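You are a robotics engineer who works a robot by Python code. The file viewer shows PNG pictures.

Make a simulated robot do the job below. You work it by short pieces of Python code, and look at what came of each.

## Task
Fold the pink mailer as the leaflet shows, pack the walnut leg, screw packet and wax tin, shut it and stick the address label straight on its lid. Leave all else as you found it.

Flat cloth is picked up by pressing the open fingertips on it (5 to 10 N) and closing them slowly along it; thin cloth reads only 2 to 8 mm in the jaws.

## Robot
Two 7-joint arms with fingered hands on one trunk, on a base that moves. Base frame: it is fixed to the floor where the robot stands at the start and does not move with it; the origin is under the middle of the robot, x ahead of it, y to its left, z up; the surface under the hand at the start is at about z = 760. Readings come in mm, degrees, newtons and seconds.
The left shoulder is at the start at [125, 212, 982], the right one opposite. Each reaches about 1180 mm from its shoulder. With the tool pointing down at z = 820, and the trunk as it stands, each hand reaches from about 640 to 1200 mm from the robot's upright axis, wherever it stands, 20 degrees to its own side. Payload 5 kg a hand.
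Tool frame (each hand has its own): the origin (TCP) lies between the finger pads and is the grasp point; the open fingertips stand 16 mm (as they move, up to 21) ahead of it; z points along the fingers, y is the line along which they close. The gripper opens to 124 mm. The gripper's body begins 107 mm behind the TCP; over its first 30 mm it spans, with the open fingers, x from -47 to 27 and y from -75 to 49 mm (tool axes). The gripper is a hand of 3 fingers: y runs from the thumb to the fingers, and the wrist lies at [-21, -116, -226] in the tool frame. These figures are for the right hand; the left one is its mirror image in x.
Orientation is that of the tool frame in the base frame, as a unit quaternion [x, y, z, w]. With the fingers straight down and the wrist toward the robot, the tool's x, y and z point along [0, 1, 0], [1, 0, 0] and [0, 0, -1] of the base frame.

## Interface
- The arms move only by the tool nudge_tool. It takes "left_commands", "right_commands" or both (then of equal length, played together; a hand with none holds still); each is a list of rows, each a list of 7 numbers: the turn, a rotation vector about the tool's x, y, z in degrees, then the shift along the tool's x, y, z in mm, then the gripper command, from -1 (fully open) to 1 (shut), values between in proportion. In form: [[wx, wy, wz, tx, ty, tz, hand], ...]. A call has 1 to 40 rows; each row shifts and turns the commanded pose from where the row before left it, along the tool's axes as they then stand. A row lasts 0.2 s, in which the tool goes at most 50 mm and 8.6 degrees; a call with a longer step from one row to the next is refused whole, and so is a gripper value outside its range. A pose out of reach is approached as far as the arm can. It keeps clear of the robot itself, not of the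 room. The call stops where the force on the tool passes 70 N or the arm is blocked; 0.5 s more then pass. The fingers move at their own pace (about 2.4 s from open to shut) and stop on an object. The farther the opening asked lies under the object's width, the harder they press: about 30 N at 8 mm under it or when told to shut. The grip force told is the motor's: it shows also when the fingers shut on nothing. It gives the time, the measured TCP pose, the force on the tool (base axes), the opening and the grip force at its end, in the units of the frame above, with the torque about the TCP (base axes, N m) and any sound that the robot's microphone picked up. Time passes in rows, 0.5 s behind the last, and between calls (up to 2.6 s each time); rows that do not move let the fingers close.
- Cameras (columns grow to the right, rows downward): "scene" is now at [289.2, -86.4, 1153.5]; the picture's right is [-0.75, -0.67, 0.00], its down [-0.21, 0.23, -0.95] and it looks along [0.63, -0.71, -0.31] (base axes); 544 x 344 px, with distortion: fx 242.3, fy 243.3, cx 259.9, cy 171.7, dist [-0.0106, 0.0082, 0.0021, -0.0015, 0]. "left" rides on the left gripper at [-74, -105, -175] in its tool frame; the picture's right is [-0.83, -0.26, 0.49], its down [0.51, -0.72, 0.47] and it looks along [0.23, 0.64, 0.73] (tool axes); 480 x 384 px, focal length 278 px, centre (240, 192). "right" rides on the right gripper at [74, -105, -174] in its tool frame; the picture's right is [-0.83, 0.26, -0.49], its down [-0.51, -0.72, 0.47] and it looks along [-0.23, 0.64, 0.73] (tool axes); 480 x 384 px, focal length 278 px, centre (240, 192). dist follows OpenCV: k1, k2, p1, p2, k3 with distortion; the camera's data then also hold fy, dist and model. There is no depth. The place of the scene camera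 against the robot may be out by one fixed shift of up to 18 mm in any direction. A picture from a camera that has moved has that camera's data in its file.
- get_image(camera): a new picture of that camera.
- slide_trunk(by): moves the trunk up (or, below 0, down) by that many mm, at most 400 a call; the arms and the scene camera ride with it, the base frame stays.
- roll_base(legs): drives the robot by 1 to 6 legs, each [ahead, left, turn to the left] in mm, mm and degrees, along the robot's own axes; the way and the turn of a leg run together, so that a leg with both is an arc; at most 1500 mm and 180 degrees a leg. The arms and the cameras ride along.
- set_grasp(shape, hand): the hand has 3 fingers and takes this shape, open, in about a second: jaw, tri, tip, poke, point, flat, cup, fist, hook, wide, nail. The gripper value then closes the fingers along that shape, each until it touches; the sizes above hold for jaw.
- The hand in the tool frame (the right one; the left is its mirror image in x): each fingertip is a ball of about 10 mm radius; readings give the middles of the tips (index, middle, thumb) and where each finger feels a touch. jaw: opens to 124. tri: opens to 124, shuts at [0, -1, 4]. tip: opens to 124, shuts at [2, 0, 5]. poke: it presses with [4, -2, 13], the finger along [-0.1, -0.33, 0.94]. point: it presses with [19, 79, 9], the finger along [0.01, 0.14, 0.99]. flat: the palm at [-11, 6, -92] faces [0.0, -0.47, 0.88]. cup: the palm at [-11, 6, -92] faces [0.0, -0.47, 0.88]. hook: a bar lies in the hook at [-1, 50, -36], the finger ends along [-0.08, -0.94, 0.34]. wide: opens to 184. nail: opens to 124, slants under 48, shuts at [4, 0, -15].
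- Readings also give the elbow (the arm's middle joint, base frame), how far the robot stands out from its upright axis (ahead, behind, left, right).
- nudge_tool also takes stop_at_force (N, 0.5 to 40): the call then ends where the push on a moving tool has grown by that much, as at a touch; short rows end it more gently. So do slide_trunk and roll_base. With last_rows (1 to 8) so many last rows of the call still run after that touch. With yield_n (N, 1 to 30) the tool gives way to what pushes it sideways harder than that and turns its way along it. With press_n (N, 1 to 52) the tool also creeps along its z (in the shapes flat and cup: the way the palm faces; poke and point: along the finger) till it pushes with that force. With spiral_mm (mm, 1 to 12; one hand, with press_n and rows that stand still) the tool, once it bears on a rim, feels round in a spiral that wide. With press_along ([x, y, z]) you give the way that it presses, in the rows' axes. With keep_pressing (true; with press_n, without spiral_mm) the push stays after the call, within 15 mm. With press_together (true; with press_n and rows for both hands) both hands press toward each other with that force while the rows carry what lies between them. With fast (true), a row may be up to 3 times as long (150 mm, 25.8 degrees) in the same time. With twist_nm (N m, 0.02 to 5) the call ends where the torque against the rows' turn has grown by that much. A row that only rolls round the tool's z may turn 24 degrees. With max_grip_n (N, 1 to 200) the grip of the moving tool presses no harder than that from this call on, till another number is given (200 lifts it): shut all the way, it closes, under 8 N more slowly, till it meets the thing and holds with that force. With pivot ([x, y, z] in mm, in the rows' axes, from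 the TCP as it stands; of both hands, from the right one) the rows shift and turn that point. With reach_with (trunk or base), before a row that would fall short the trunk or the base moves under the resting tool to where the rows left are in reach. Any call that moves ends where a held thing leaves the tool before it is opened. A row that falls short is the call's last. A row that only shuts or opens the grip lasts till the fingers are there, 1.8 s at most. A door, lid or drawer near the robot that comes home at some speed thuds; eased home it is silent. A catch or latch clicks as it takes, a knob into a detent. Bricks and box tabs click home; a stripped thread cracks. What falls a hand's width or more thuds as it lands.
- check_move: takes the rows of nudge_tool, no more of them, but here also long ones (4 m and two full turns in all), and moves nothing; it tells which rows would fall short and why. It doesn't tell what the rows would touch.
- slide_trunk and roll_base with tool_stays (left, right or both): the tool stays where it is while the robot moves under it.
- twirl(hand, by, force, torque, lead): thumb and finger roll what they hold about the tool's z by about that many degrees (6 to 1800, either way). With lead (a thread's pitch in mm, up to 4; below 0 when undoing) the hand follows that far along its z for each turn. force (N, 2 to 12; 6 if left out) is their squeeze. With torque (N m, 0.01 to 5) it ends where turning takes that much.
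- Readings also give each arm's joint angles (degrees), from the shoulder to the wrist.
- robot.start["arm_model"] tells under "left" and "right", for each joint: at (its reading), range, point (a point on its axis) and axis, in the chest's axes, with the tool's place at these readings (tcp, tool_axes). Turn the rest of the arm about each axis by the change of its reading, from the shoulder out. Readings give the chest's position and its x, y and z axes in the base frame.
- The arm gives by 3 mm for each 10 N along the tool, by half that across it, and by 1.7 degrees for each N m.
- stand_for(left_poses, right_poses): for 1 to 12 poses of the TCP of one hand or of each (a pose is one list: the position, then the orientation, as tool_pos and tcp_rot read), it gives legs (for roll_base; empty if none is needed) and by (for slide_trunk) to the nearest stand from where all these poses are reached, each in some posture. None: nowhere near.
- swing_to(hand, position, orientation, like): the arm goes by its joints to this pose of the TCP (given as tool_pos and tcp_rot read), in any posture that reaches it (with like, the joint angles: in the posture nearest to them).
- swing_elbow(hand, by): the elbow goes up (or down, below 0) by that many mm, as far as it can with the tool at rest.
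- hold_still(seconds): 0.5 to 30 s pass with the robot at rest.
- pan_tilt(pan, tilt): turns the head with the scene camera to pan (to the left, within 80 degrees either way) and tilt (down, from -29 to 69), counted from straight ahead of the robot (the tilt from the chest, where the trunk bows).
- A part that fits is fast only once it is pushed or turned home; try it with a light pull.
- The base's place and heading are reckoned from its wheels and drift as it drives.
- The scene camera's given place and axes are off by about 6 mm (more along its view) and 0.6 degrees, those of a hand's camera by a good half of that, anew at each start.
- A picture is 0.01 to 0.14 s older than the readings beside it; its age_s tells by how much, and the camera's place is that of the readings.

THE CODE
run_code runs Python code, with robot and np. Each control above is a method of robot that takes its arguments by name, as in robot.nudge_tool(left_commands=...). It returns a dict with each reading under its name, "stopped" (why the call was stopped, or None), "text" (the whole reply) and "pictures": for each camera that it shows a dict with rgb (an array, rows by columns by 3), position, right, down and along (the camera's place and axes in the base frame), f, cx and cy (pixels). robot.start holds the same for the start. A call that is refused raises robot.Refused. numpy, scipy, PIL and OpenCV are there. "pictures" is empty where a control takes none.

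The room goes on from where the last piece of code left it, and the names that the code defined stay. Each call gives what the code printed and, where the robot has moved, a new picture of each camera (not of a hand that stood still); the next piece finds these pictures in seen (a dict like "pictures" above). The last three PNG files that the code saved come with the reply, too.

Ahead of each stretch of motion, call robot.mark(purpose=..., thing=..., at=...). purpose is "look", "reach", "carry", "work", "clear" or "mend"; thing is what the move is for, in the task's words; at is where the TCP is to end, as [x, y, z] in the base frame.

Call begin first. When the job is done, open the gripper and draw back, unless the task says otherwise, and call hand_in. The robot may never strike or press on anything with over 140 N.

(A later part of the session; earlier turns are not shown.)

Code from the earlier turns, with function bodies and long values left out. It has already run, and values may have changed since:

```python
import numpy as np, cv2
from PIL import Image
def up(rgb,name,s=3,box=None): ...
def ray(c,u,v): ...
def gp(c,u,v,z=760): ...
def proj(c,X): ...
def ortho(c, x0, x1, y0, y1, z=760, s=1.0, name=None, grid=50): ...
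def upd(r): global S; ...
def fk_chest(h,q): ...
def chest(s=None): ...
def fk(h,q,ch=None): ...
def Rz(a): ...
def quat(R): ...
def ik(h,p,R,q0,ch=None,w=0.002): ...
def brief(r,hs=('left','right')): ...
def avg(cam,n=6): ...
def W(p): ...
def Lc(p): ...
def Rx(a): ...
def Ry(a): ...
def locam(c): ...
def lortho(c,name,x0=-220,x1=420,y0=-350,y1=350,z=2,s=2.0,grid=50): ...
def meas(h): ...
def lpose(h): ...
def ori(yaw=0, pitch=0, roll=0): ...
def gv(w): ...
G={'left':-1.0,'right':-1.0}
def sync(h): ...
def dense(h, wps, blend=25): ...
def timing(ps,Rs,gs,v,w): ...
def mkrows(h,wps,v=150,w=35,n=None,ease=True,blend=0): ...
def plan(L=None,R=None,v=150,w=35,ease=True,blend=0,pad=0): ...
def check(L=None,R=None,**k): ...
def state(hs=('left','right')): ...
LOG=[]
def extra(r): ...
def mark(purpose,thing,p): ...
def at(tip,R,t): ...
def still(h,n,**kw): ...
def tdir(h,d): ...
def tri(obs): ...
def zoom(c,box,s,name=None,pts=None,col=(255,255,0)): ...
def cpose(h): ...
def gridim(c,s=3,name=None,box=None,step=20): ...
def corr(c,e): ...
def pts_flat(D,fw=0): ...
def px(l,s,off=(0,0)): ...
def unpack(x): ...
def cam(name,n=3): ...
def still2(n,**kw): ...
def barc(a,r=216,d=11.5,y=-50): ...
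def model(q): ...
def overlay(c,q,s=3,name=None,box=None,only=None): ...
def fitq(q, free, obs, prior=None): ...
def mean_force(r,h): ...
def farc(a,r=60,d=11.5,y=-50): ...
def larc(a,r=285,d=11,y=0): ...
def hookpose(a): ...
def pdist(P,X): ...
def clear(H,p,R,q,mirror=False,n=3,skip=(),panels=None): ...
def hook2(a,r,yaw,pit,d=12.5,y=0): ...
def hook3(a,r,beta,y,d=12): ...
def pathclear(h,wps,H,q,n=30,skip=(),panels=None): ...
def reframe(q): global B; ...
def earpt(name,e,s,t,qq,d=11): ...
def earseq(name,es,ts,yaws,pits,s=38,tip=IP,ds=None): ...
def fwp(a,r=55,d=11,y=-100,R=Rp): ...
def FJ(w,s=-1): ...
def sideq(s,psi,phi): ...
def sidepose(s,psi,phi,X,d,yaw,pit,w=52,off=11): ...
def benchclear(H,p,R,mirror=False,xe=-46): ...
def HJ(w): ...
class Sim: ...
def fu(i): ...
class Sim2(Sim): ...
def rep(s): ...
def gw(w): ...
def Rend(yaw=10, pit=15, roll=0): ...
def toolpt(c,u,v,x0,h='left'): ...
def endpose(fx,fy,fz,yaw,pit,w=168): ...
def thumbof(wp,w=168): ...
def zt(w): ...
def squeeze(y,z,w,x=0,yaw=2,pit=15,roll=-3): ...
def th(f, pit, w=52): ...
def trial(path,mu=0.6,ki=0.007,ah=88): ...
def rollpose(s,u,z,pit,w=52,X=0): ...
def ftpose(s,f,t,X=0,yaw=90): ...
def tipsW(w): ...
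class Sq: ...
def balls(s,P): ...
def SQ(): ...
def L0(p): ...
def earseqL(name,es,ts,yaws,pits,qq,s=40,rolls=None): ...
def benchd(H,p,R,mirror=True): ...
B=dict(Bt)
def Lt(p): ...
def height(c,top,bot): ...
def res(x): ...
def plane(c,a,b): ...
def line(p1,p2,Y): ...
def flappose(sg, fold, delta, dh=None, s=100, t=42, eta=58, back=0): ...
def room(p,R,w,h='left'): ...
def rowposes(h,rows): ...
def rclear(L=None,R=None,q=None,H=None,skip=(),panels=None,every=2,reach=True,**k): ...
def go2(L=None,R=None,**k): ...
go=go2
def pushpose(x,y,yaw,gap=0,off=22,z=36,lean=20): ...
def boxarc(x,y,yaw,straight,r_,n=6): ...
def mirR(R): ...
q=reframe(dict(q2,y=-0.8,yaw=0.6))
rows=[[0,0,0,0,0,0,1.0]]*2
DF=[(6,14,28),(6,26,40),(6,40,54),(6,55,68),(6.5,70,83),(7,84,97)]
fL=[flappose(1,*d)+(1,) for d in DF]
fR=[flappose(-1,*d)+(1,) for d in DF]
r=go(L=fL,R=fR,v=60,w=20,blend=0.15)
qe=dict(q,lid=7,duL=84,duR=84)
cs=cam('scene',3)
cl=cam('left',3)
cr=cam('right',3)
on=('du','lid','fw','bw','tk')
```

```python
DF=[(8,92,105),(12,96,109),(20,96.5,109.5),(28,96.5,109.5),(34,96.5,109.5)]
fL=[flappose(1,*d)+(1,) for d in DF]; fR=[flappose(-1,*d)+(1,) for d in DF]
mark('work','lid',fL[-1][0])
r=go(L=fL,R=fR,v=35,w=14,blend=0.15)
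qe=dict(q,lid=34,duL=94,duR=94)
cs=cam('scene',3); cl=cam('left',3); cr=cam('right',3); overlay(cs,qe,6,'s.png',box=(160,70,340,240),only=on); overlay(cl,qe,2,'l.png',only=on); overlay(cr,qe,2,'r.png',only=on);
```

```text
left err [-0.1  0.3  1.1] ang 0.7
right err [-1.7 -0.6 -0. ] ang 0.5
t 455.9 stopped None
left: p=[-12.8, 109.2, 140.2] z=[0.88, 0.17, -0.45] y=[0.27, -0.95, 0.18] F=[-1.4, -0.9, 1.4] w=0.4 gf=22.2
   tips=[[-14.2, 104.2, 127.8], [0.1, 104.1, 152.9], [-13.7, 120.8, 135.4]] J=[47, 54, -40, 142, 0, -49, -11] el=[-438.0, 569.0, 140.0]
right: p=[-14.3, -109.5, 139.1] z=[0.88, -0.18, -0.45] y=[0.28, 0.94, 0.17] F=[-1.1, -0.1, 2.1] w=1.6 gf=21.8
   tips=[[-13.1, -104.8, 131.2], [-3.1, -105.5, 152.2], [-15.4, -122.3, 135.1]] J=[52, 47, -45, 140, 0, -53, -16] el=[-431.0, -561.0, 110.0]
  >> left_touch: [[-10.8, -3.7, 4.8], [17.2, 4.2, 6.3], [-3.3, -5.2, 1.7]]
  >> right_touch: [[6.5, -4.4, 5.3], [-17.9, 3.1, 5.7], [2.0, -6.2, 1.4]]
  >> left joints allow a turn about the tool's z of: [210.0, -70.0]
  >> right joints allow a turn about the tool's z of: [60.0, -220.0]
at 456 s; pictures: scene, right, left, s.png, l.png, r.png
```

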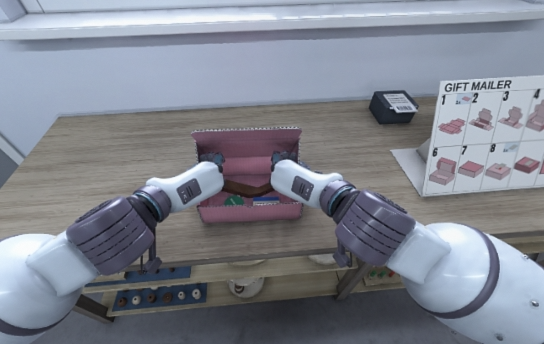

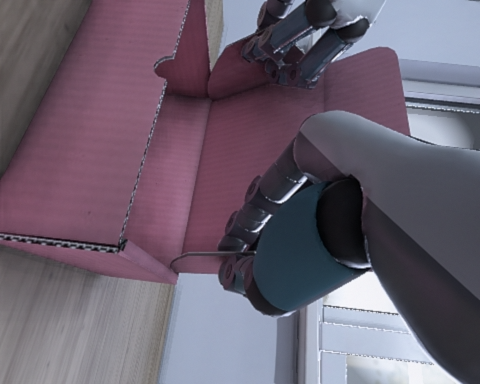

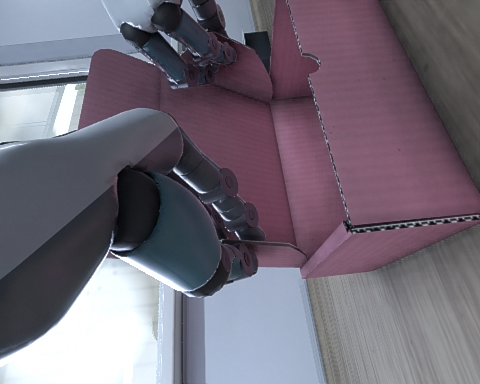

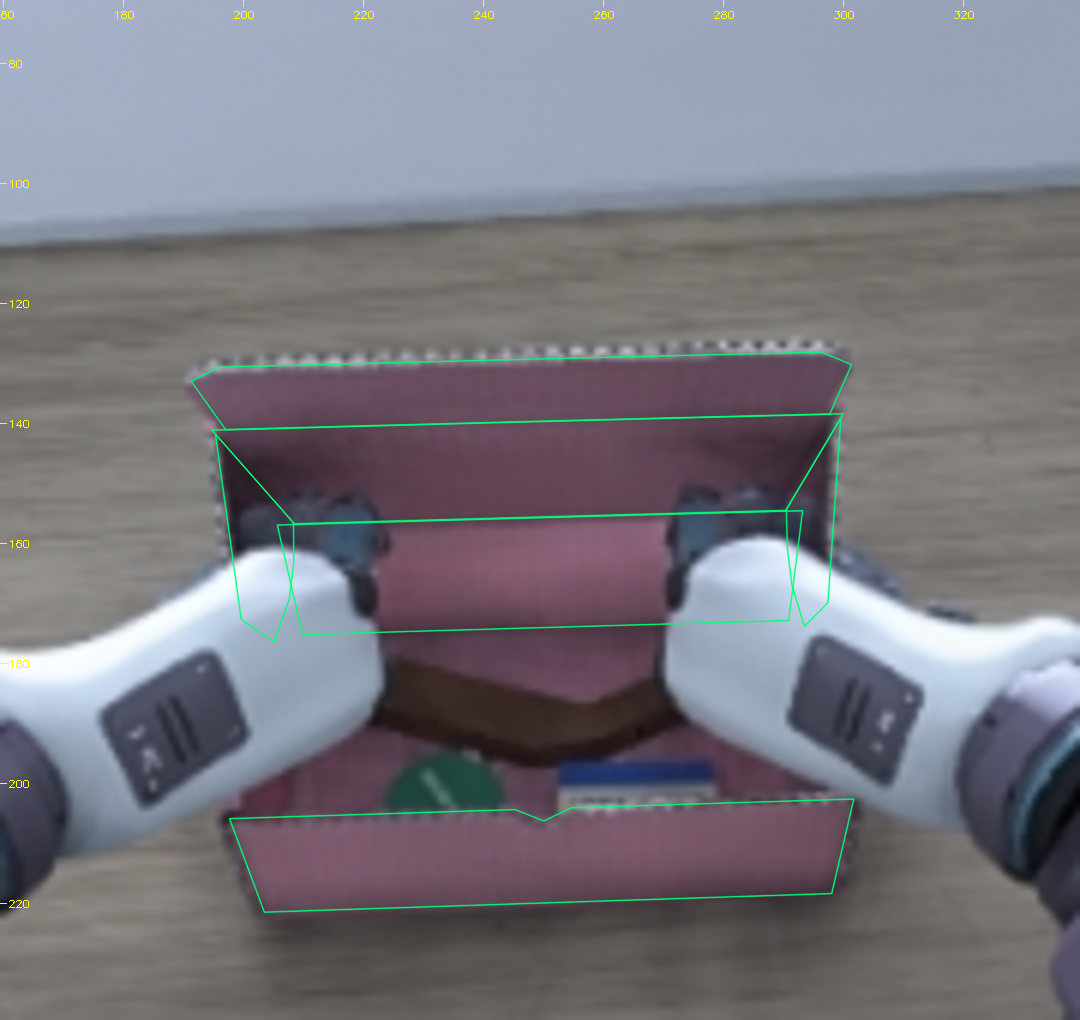

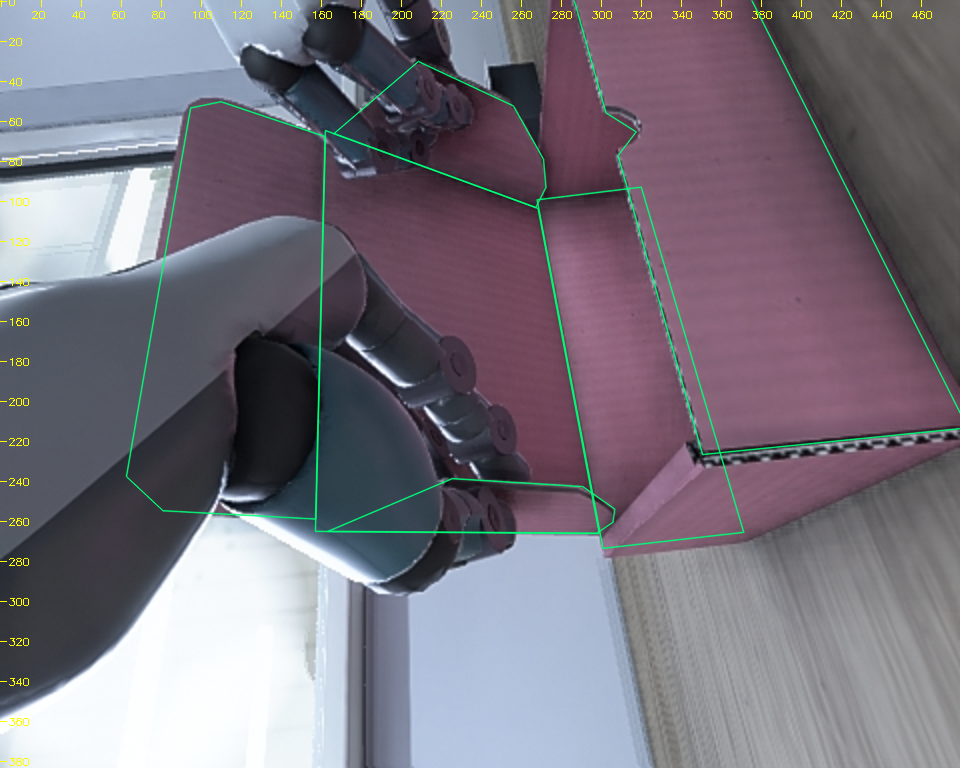

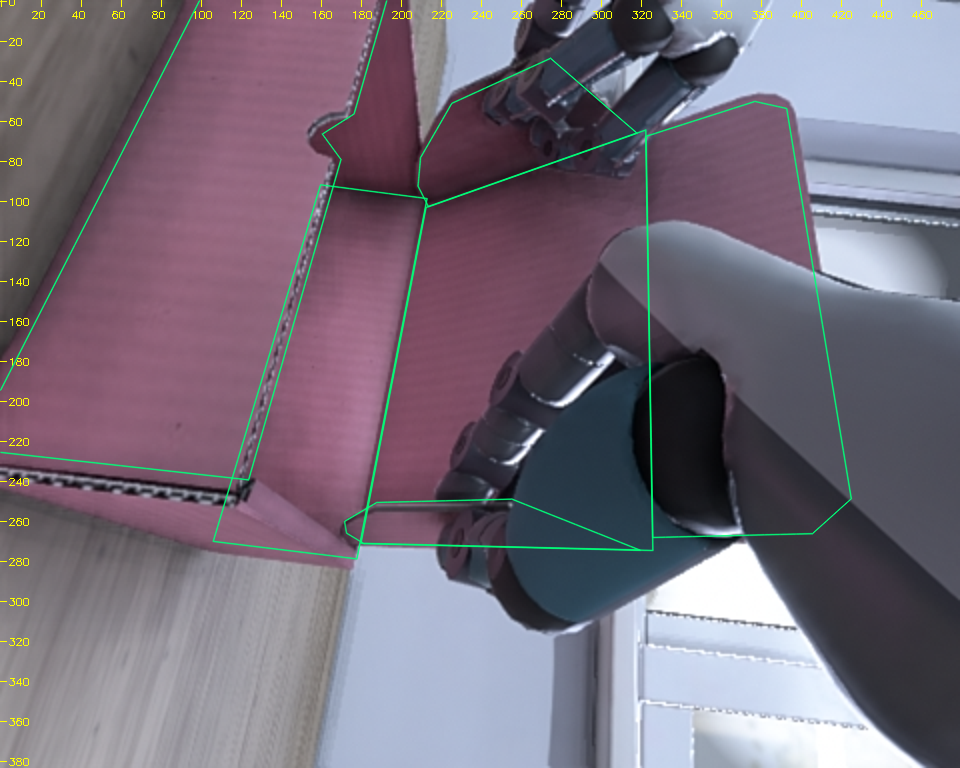

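```python
cl=cam('left',6); cr=cam('right',6)
def br(im,g=0.7): return (255*(im/255.)**g).astype(np.uint8)
a=br(gridim(cl,8,None,(270,215,350,295))); b=br(gridim(cr,8,None,(130,215,210,295)))
c=br(gridim(cl,8,None,(235,35,315,115))); d=br(gridim(cr,8,None,(170,35,250,115)))
Image.fromarray(np.vstack([np.hstack([a,b]),np.hstack([c,d])])).save('z.png')
```

```text
at 456 s; pictures: z.png
```

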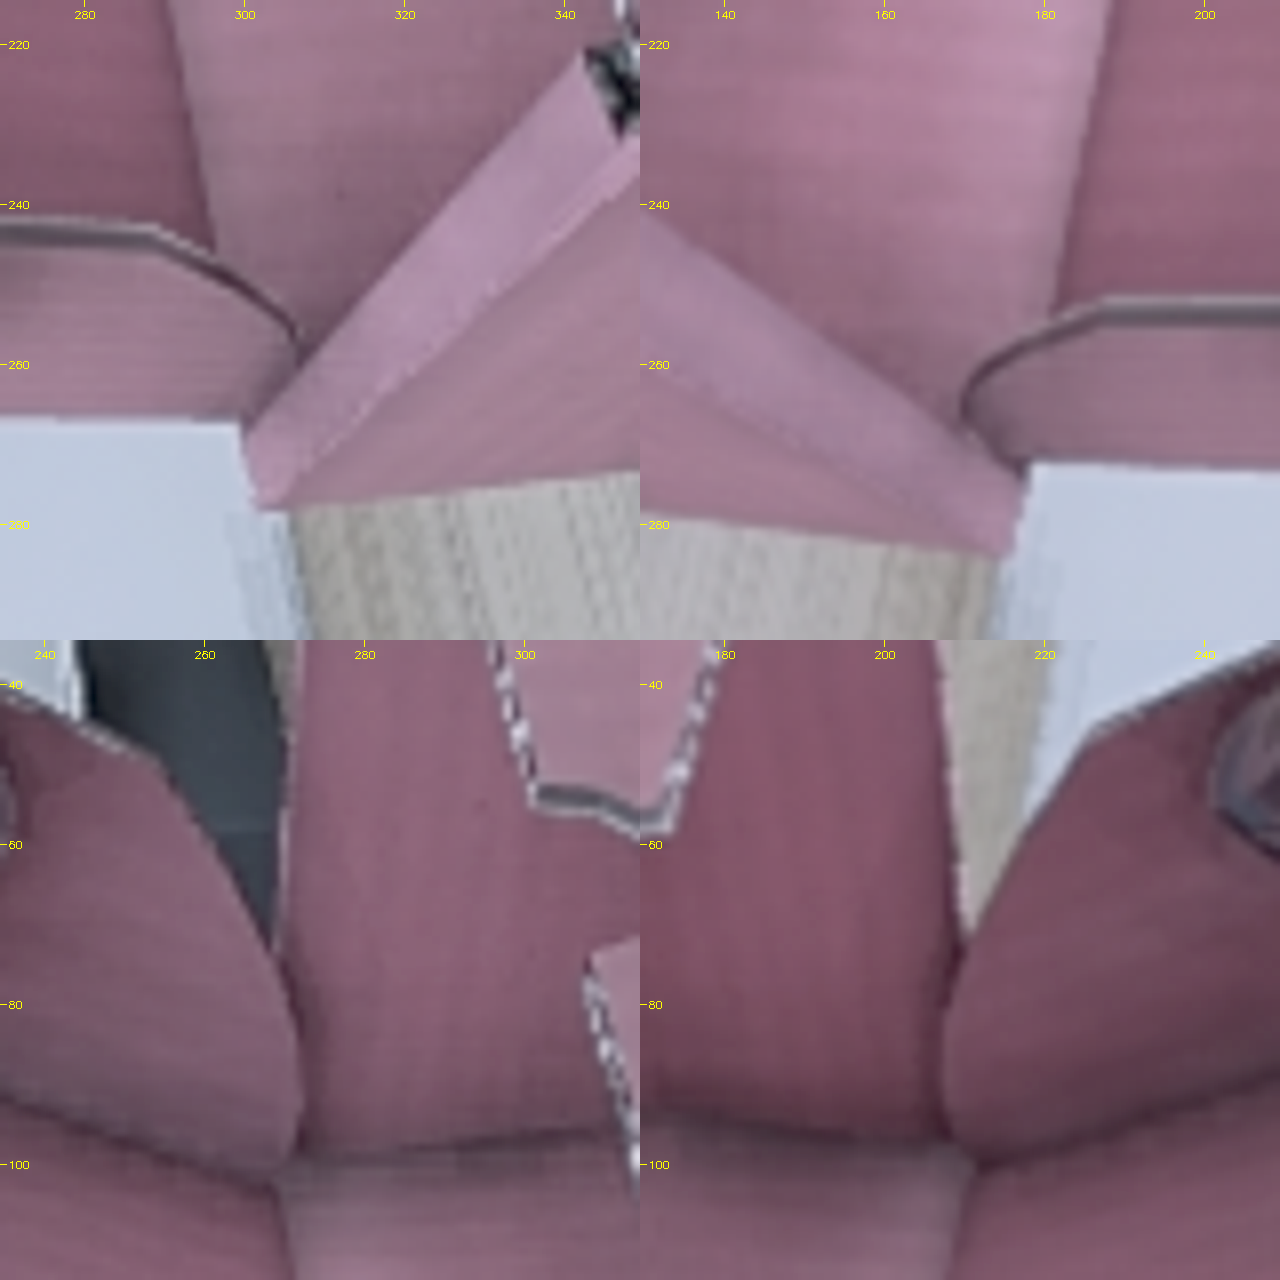

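```python
DF=[(42,96,109),(50.5,95,108)]
fL=[flappose(1,*d)+(1,) for d in DF]; fR=[flappose(-1,*d)+(1,) for d in DF]
qe=dict(q,lid=50.5,duL=92,duR=92)
print(clear(HJ(24),*fL[-1][:2],qe,mirror=True,n=3,panels=('fw','s','lid','tk')))
mark('work','lid',fL[-1][0])
r=go(L=fL,R=fR,v=35,w=14,blend=0.15,pad=2)
cs=cam('scene',3); cl=cam('left',3); cr=cam('right',3); overlay(cs,qe,6,'s.png',box=(160,90,340,250),only=on); overlay(cl,qe,2,'l.png',only=on); overlay(cr,qe,2,'r.png',only=on);
```

```text
[(13, 'mt', 'lid'), (13, 'm1', 'lid'), (16, 'tt', 'stL')]
left err [-1.   0.6 -0.5] ang 0.7
right err [ 0.2  0.2 -0.3] ang 0.6
t 457.8 stopped None
left: p=[-27.5, 110.7, 109.4] z=[0.97, 0.16, -0.18] y=[0.2, -0.95, 0.23] F=[-0.6, -1.5, 0.3] w=0.1 gf=22.2
   tips=[[-23.3, 105.7, 103.2], [-18.8, 105.2, 125.1], [-26.7, 123.0, 107.0]] J=[29, 48, -34, 138, -32, -31, -5] el=[-529.0, 542.0, 88.0]
right: p=[-26.4, -109.9, 109.6] z=[0.97, -0.16, -0.18] y=[0.2, 0.95, 0.23] F=[-1.5, 0.6, 2.9] w=1.6 gf=22.0
   tips=[[-23.1, -105.3, 102.3], [-19.3, -105.5, 125.2], [-26.0, -122.8, 105.7]] J=[35, 44, -40, 136, -30, -33, -11] el=[-525.0, -538.0, 62.0]
  >> left_mean force: [-0.78, -2.04, 0.51]
  >> left_touch: [[-5.7, -2.0, 5.1], [16.2, 3.1, 6.0], [-1.3, -4.7, 1.6]]
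  >> right_mean force: [-0.55, 0.94, 1.87]
  >> right_touch: [[6.7, -4.0, 4.6], [-17.1, 2.7, 5.8], [1.9, -5.8, 1.8]]
  >> left joints allow a turn about the tool's z of: [180.0, -40.0]
  >> right joints allow a turn about the tool's z of: [40.0, -190.0]
at 458 s; pictures: scene, right, left, s.png, l.png, r.png
```

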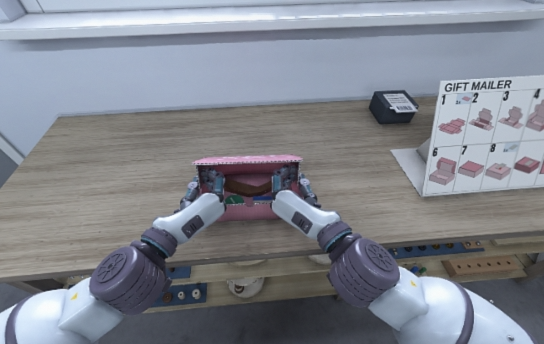

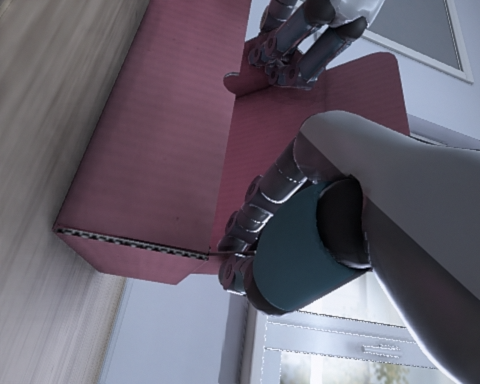

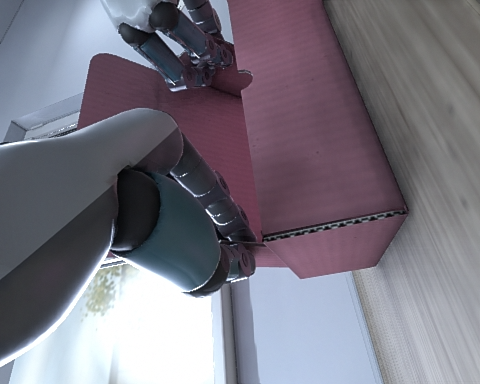

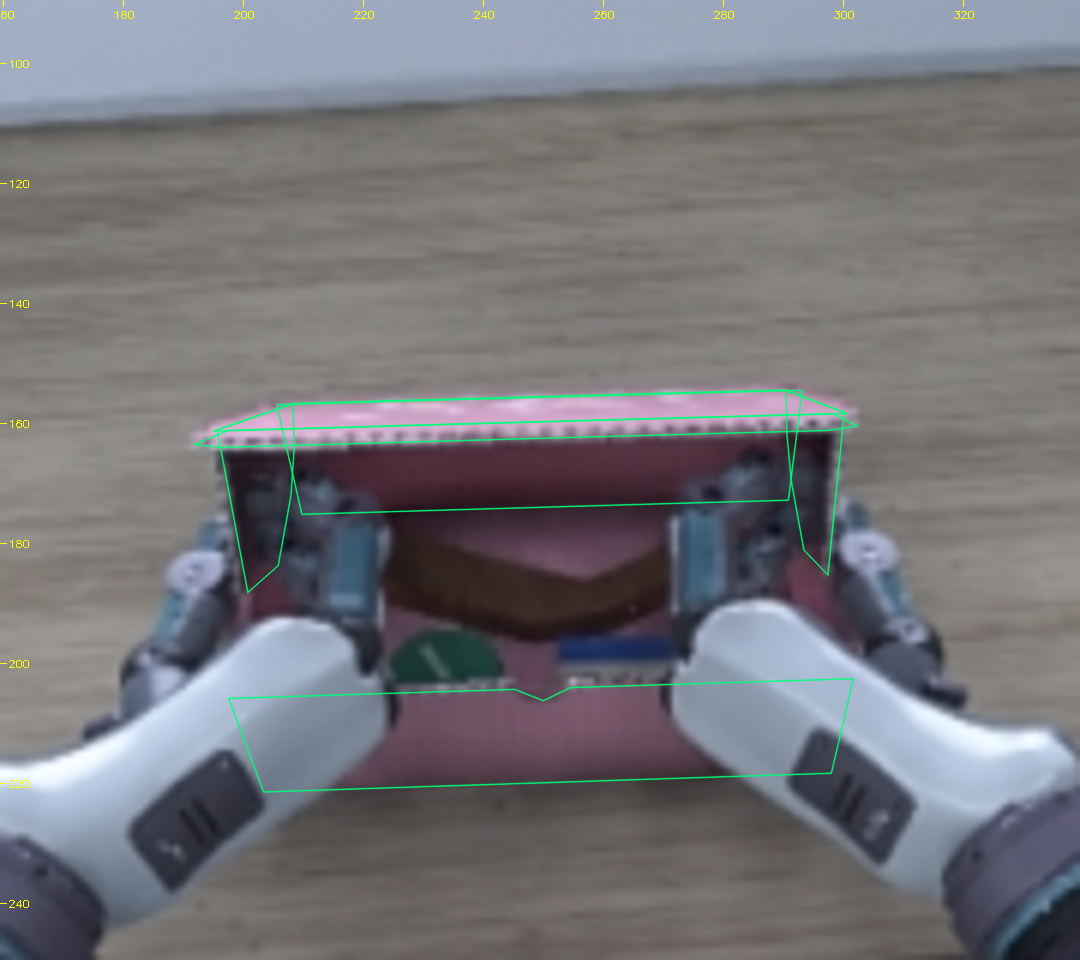

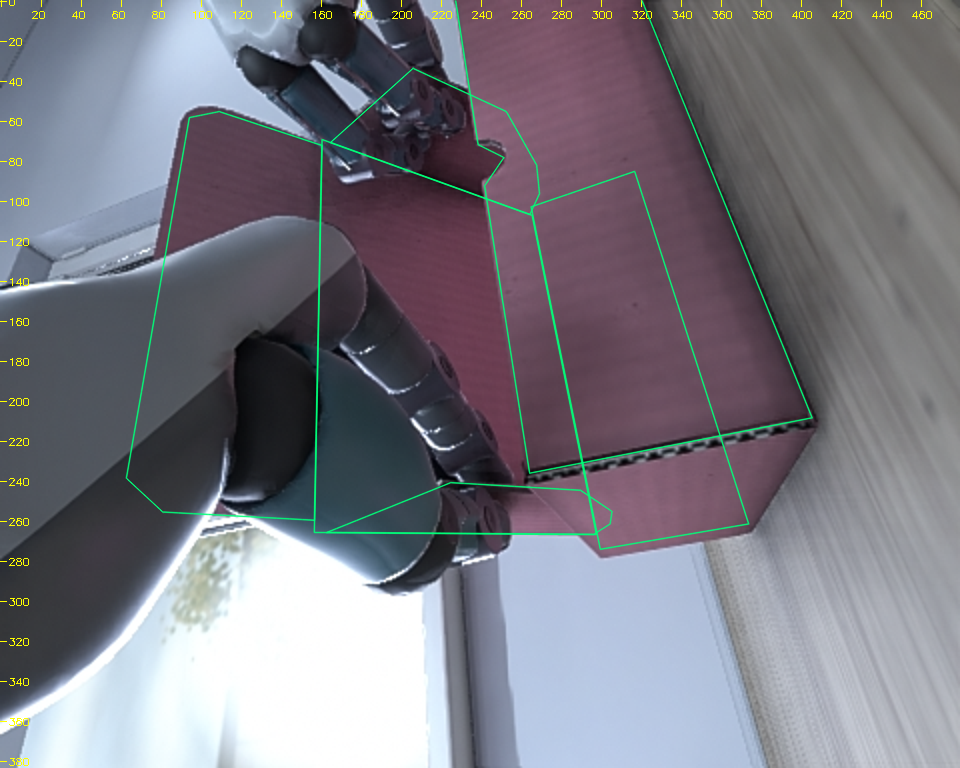

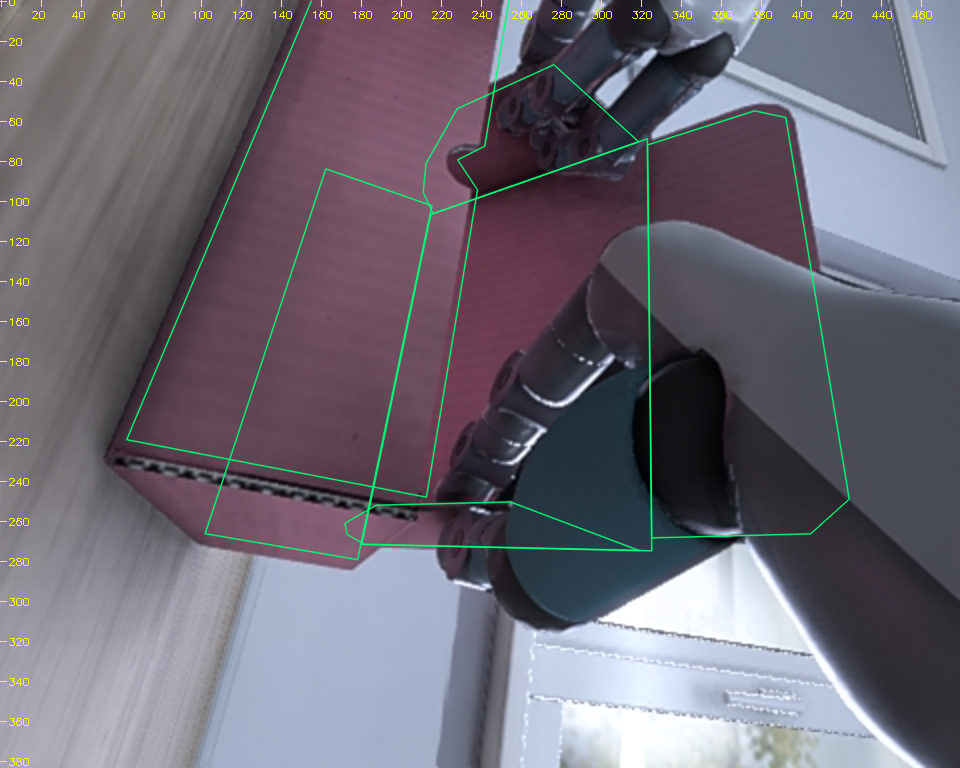

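```python
mark('clear','dust flaps',fL[-1][0]+[-75,0,12])
G['left']=G['right']=gv(22)
rows=[[0,0,0,0,0,0,gv(22)]]
r=upd(robot.nudge_tool(left_commands=rows,right_commands=rows)); LOG.append(r); state(); extra(r)
cs=cam('scene',3); cl=cam('left',3); cr=cam('right',3); overlay(cs,qe,6,'s.png',box=(160,90,340,250),only=on); overlay(cl,qe,2,'l.png',only=on); overlay(cr,qe,2,'r.png',only=on);
```

```text
left: p=[-27.1, 111.1, 109.4] z=[0.97, 0.16, -0.19] y=[0.2, -0.95, 0.23] F=[-0.1, -0.1, -0.6] w=22.9 gf=0.1
   tips=[[-19.6, 90.5, 105.8], [-15.6, 95.8, 128.0], [-28.1, 132.5, 102.8]] J=[29, 48, -33, 137, -33, -31, -5] el=[-533.0, 540.0, 85.0]
right: p=[-25.5, -109.8, 109.6] z=[0.97, -0.17, -0.17] y=[0.2, 0.95, 0.23] F=[-0.1, -0.6, -0.6] w=24.4 gf=0.2
   tips=[[-18.2, -89.5, 105.5], [-14.0, -95.0, 128.1], [-27.5, -131.9, 104.1]] J=[34, 43, -39, 136, -30, -33, -11] el=[-527.0, -535.0, 62.0]
  >> left_mean force: [0.2, -0.25, 0.18]
  >> right_mean force: [-0.25, -0.07, 1.07]
  >> left joints allow a turn about the tool's z of: [180.0, -40.0]
  >> right joints allow a turn about the tool's z of: [40.0, -190.0]
at 459 s; pictures: scene, right, left, s.png, l.png, r.png
```

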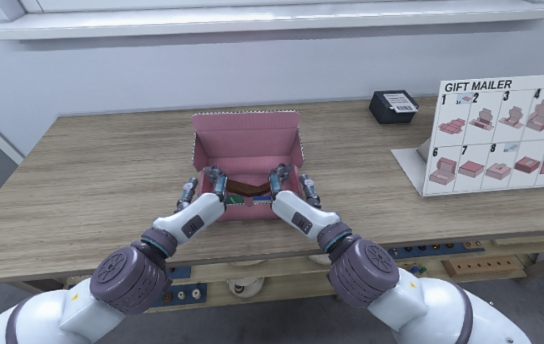

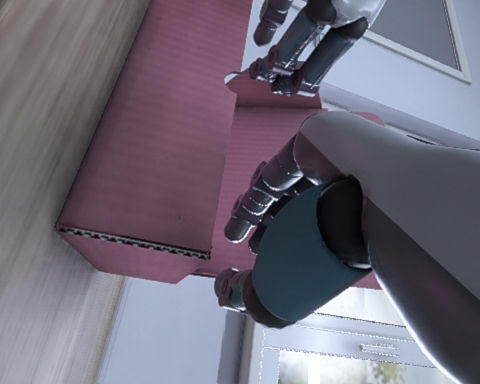

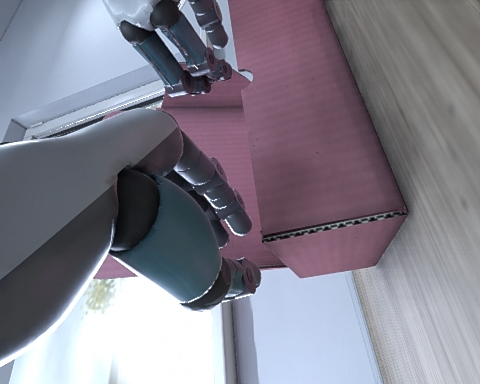

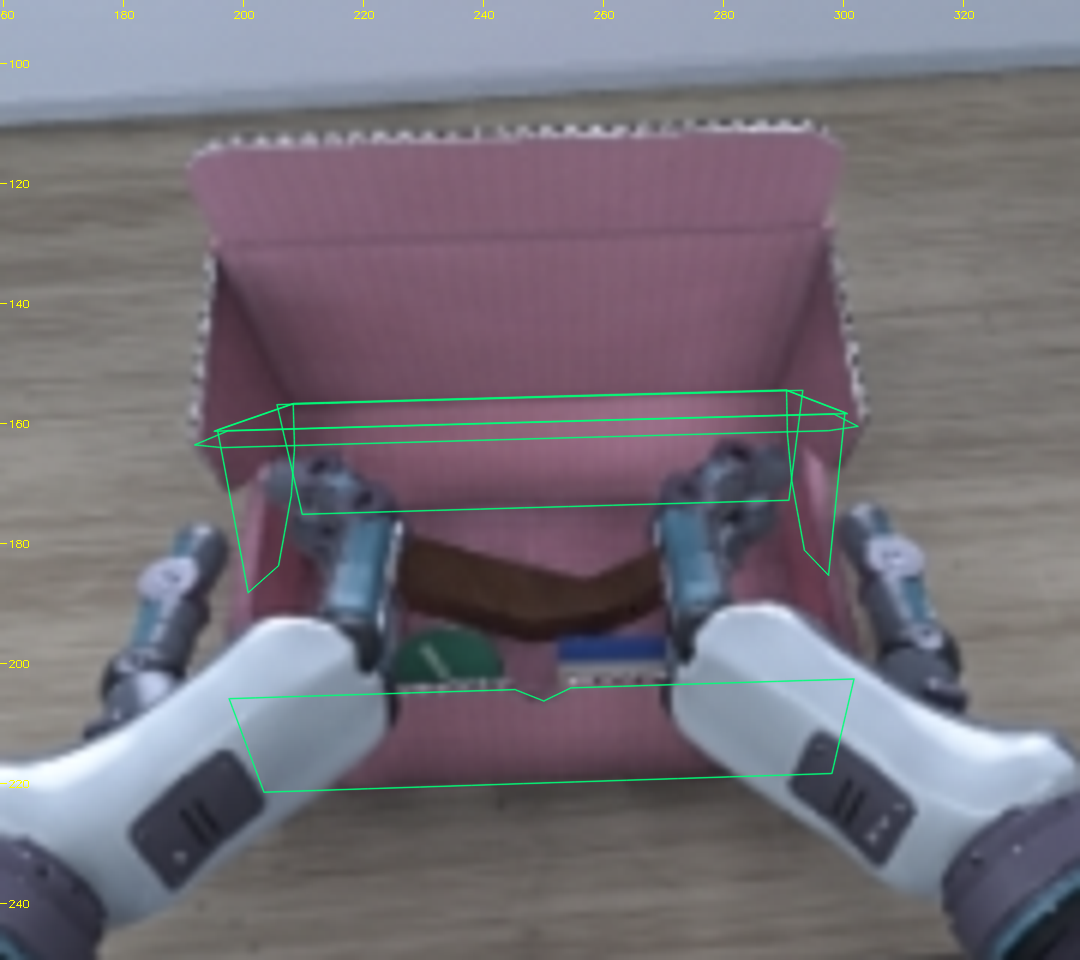

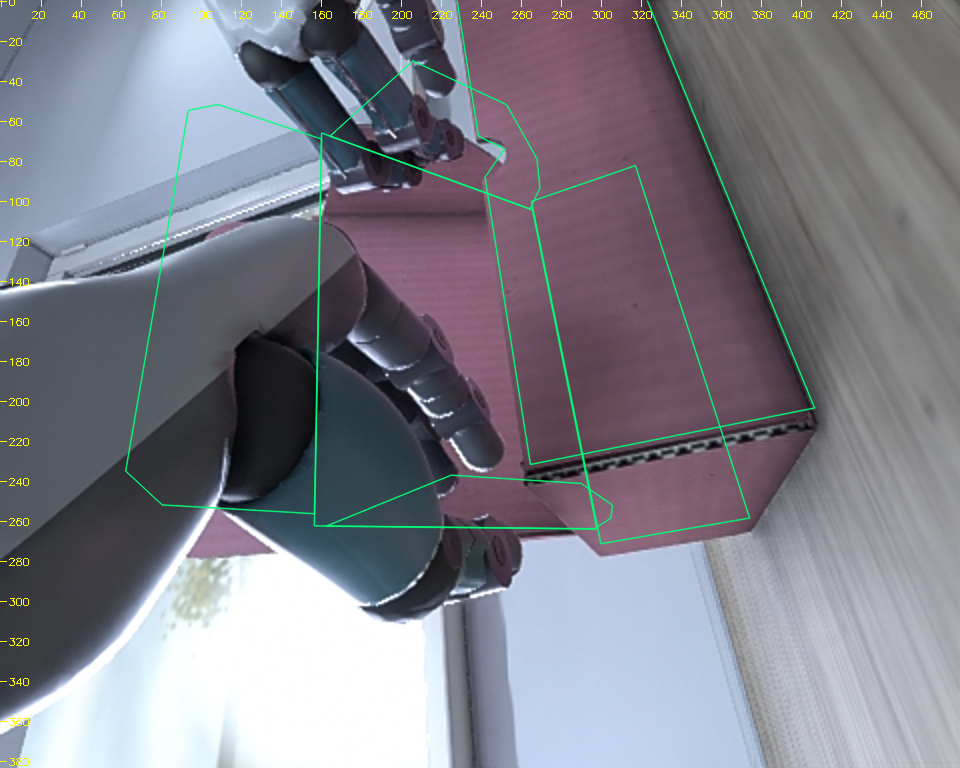

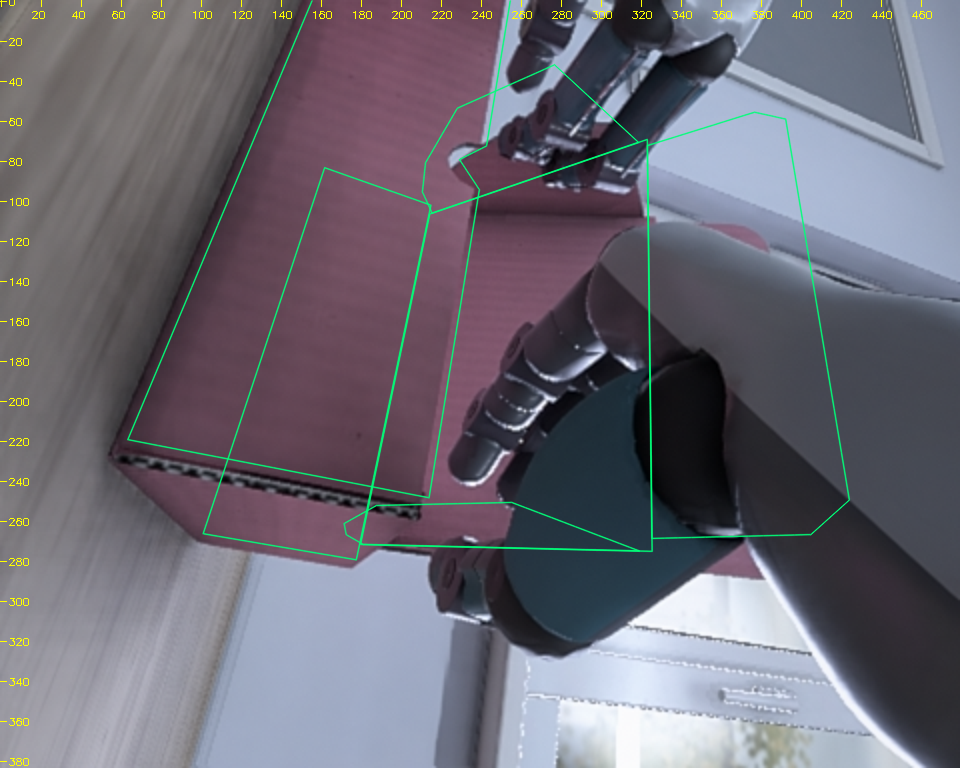

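```python
cs=cam('scene',8); cl=cam('left',5); cr=cam('right',5)
Image.fromarray(br(gridim(cs,9,None,(180,100,315,215),step=10),0.75)).save('s.png')
a=br(gridim(cl,5,None,(90,60,270,140)),0.6); b=br(gridim(cr,5,None,(210,60,390,140)),0.6)
c=br(gridim(cl,5,None,(180,220,360,300)),0.6); d=br(gridim(cr,5,None,(120,220,300,300)),0.6)
Image.fromarray(np.vstack([a,b,c,d])).save('z.png')
```

```text
at 459 s; pictures: s.png, z.png
```

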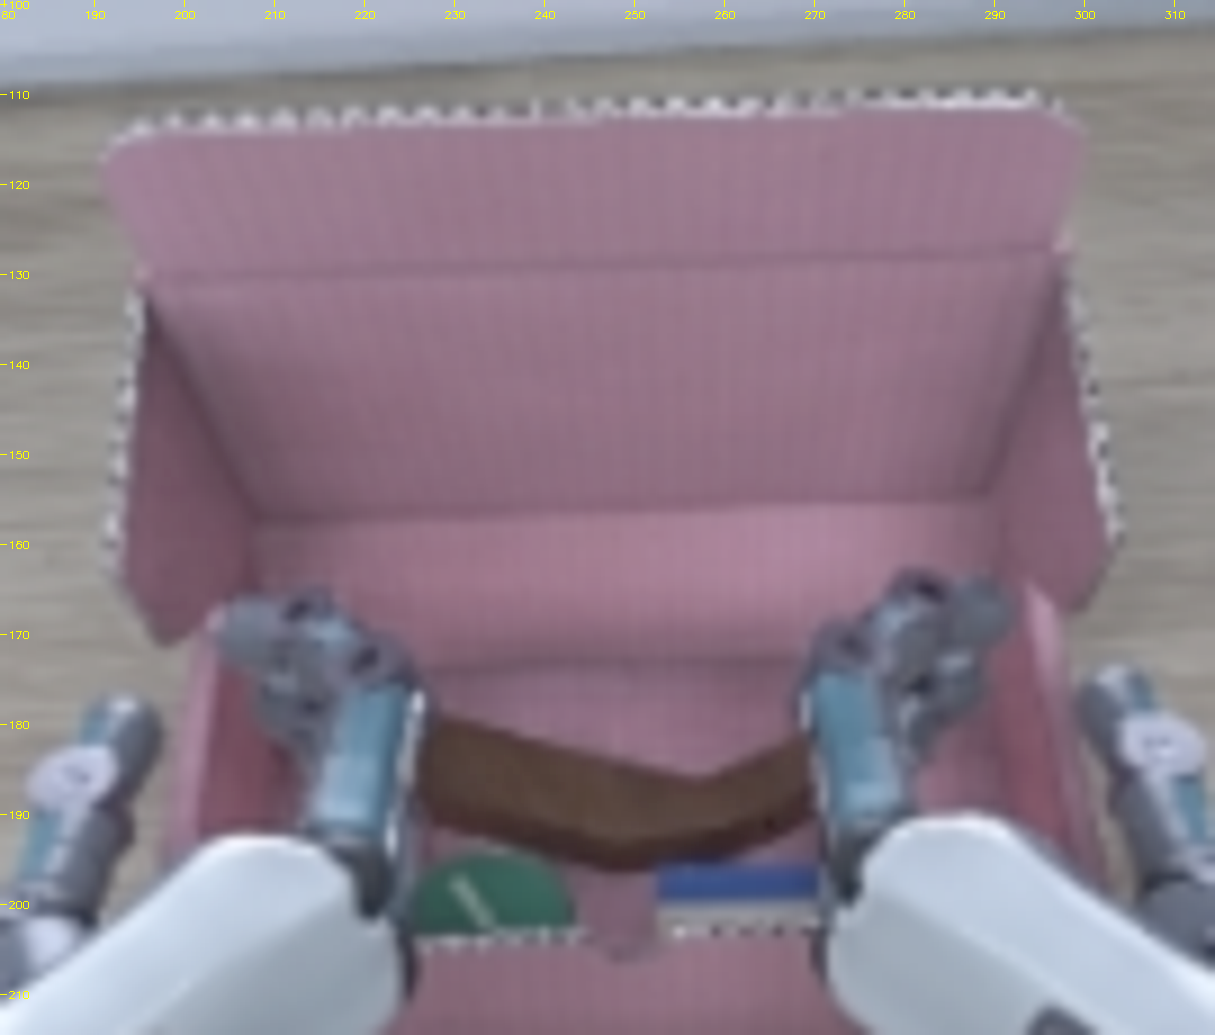

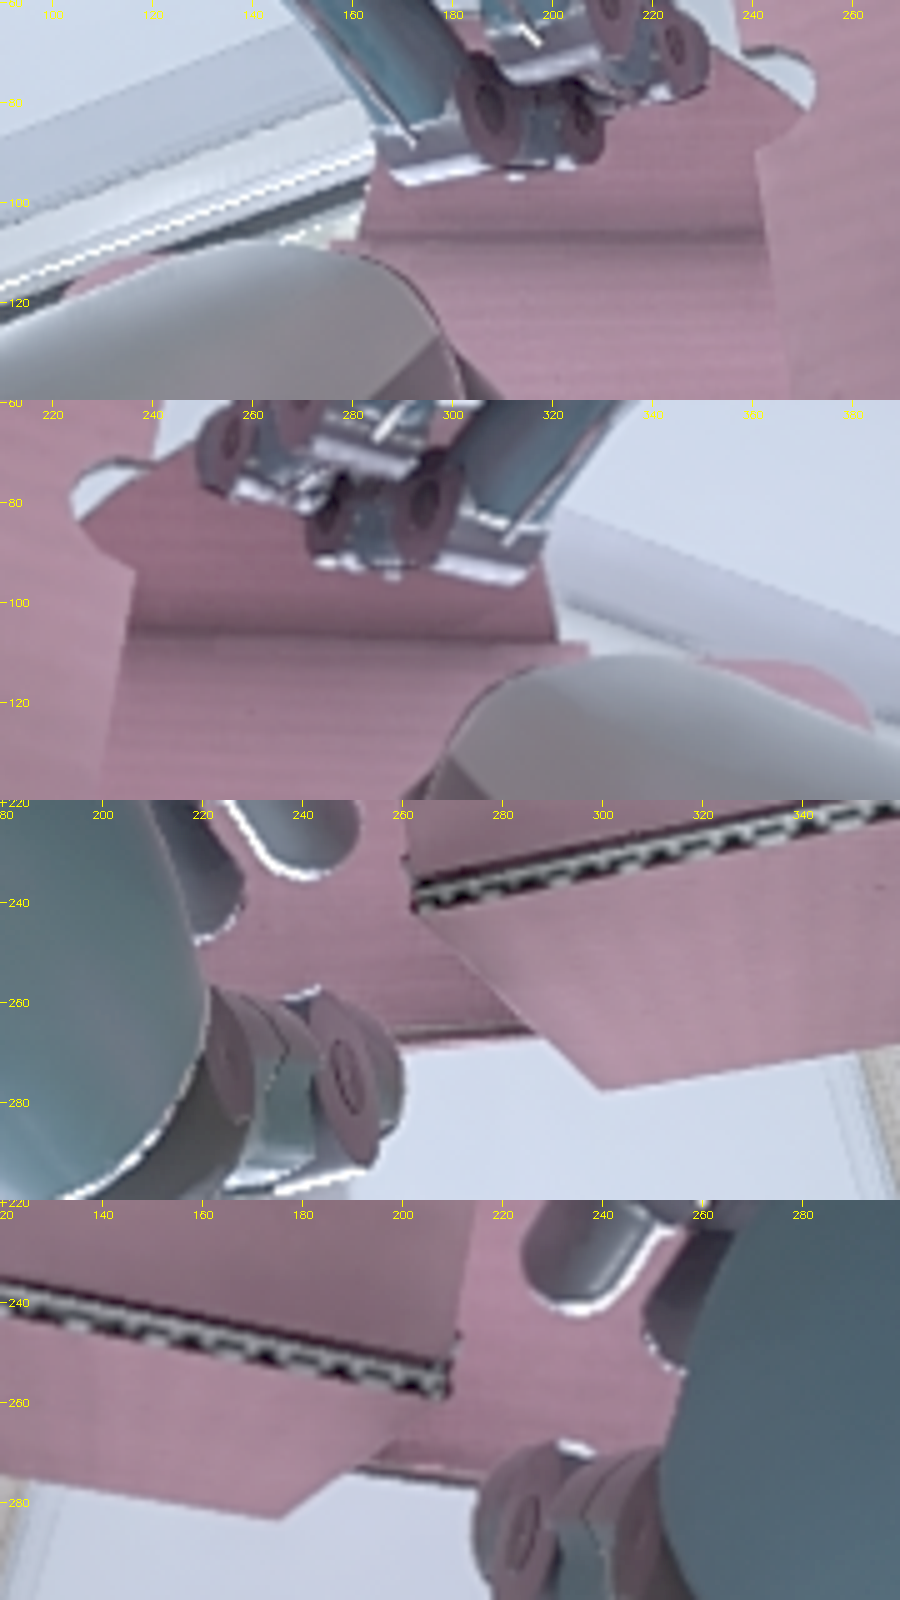

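```python
obs=[(cs,{('duL',4):(192,163),('duR',4):(304,159.3),('duL',3):(197.5,171),('duR',3):(299.5,167.5),('lid',2):(195,130),('lid',3):(298,126.5),('tk',2):(191,117.5),('tk',5):(300,114.3),('lid',1):(207.5,157.3),('lid',0):(290,154.3)}),
     (cl,{('lid',3):(156,108),('duR',5):(161.5,107),('soL',0):(408,211),('soL',1):(376,266),('soL',2):(300,277),('soL',3):(262,241)}),
     (cr,{('lid',2):(327,108.5),('duL',5):(321,107.5),('soR',0):(53,228),('soR',1):(99,272),('soR',2):(175,283),('soR',3):(209,259)})]
q2=fitq(dict(q,lid=24,duL=80,duR=80),['x','y','yaw','lid','duL','duR','tk'],obs)
overlay(cs,q2,8,'s.png',box=(180,100,315,230),only=on);
```

```text
res [-0.3  0.5 -0.   0.1  0.2  0.3  0.  -0.  -0.3  1.5  0.7  1.5  0.7  0.2
 -0.3 -0.1  0.4 -1.2 -0.4 -1.1  2.7 -0.4  0.9  0.6 -0.4 -3.5 -0.9 -3.2
  0.1 -1.8  2.6 -4.4 -2.3  0.4 -0.1  1.3  9.8 -0.6  2.3 -4.   2.2 -2.4
  2.9 -2.8]
{'bw': 88.5, 'lid': 26.2, 'fw': 88.3, 'x': 3.7, 'yaw': 0.8, 'y': 0.5, 'ebR': 90, 'ebL': 90, 'efR': 90, 'soR': 90, 'stR': 90, 'siR': 90, 'z': 0, 'efL': 90, 'soL': 90, 'stL': 90, 'siL': 90, 'duL': 79.8, 'duR': 80.2, 'tk': -2.7}
at 459 s; pictures: s.png
```

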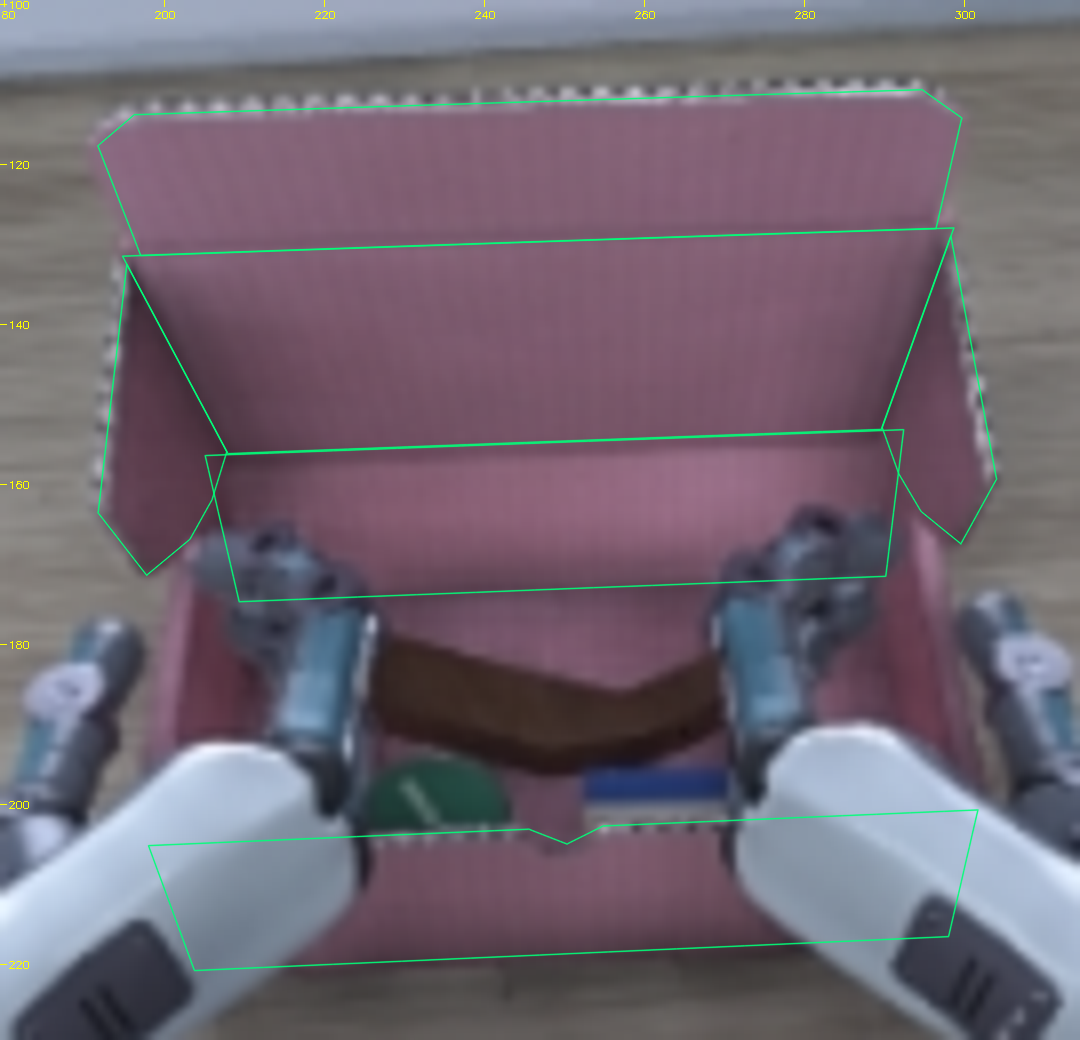

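```python
Ri=Rz(-B['yaw'])
def mom(r,fold,delta):
    tot=0; out=[]
    for h,sg,n in(('left',1,'L'),('right',-1,'R')):
        p=Lc(r[h+'_tool_pos']); F=Ri@np.array(r.get(h+'_mean force',r[h+'_ft_force'])); Tq=Ri@np.array(r[h+'_ft_torque'])*1000
        Fr=model(dict(q,lid=fold,**{'du'+n:delta}))[1]
        hp=Fr['lid'][:3,3]; tot+=(Tq+np.cross(p-hp,F))[1]
        c_=Fr['du'+n]; out.append((F.round(1).tolist(),Tq.round().tolist(),round(float((Tq+np.cross(p-c_[:3,3],F))@c_[:3,0]))))
    print(r['time'],'lid moment',round(tot),out)
for r_,(f,d) in zip(LOG[-6:],[(4,6),(4,6),(7,82),(34,94),(50,93),(50,93)]): mom(r_,f,d)
```

```text
446.9 lid moment -26 [([-0.2, -0.1, 0.0], [9.0, 11.0, -10.0], 1), ([-0.2, -0.2, 0.1], [10.0, 1.0, -40.0], -47)]
447.8 lid moment 0 [([-0.1, -0.3, 0.0], [11.0, -9.0, -80.0], -72), ([-0.2, 0.7, 0.3], [-15.0, 38.0, 120.0], 107)]
452.5 lid moment 102 [([0.3, -0.4, 1.0], [-31.0, 6.0, -110.0], -92), ([0.4, 0.4, -0.2], [31.0, -6.0, 110.0], 92)]
455.9 lid moment 218 [([-1.4, -0.9, 1.4], [40.0, 5.0, -60.0], -34), ([-1.1, -0.1, 2.1], [-96.0, 37.0, 80.0], 120)]
457.8 lid moment 270 [([-0.5, -2.1, 0.5], [102.0, 64.0, -120.0], -55), ([-0.7, 0.9, 1.9], [-89.0, -12.0, 80.0], 75)]
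459.4 lid moment 193 [([0.2, -0.2, 0.2], [14.0, 42.0, 20.0], 14), ([-0.2, -0.1, 1.1], [-23.0, 17.0, 30.0], 38)]
at 459 s; pictures: none, as the robot has not moved
```

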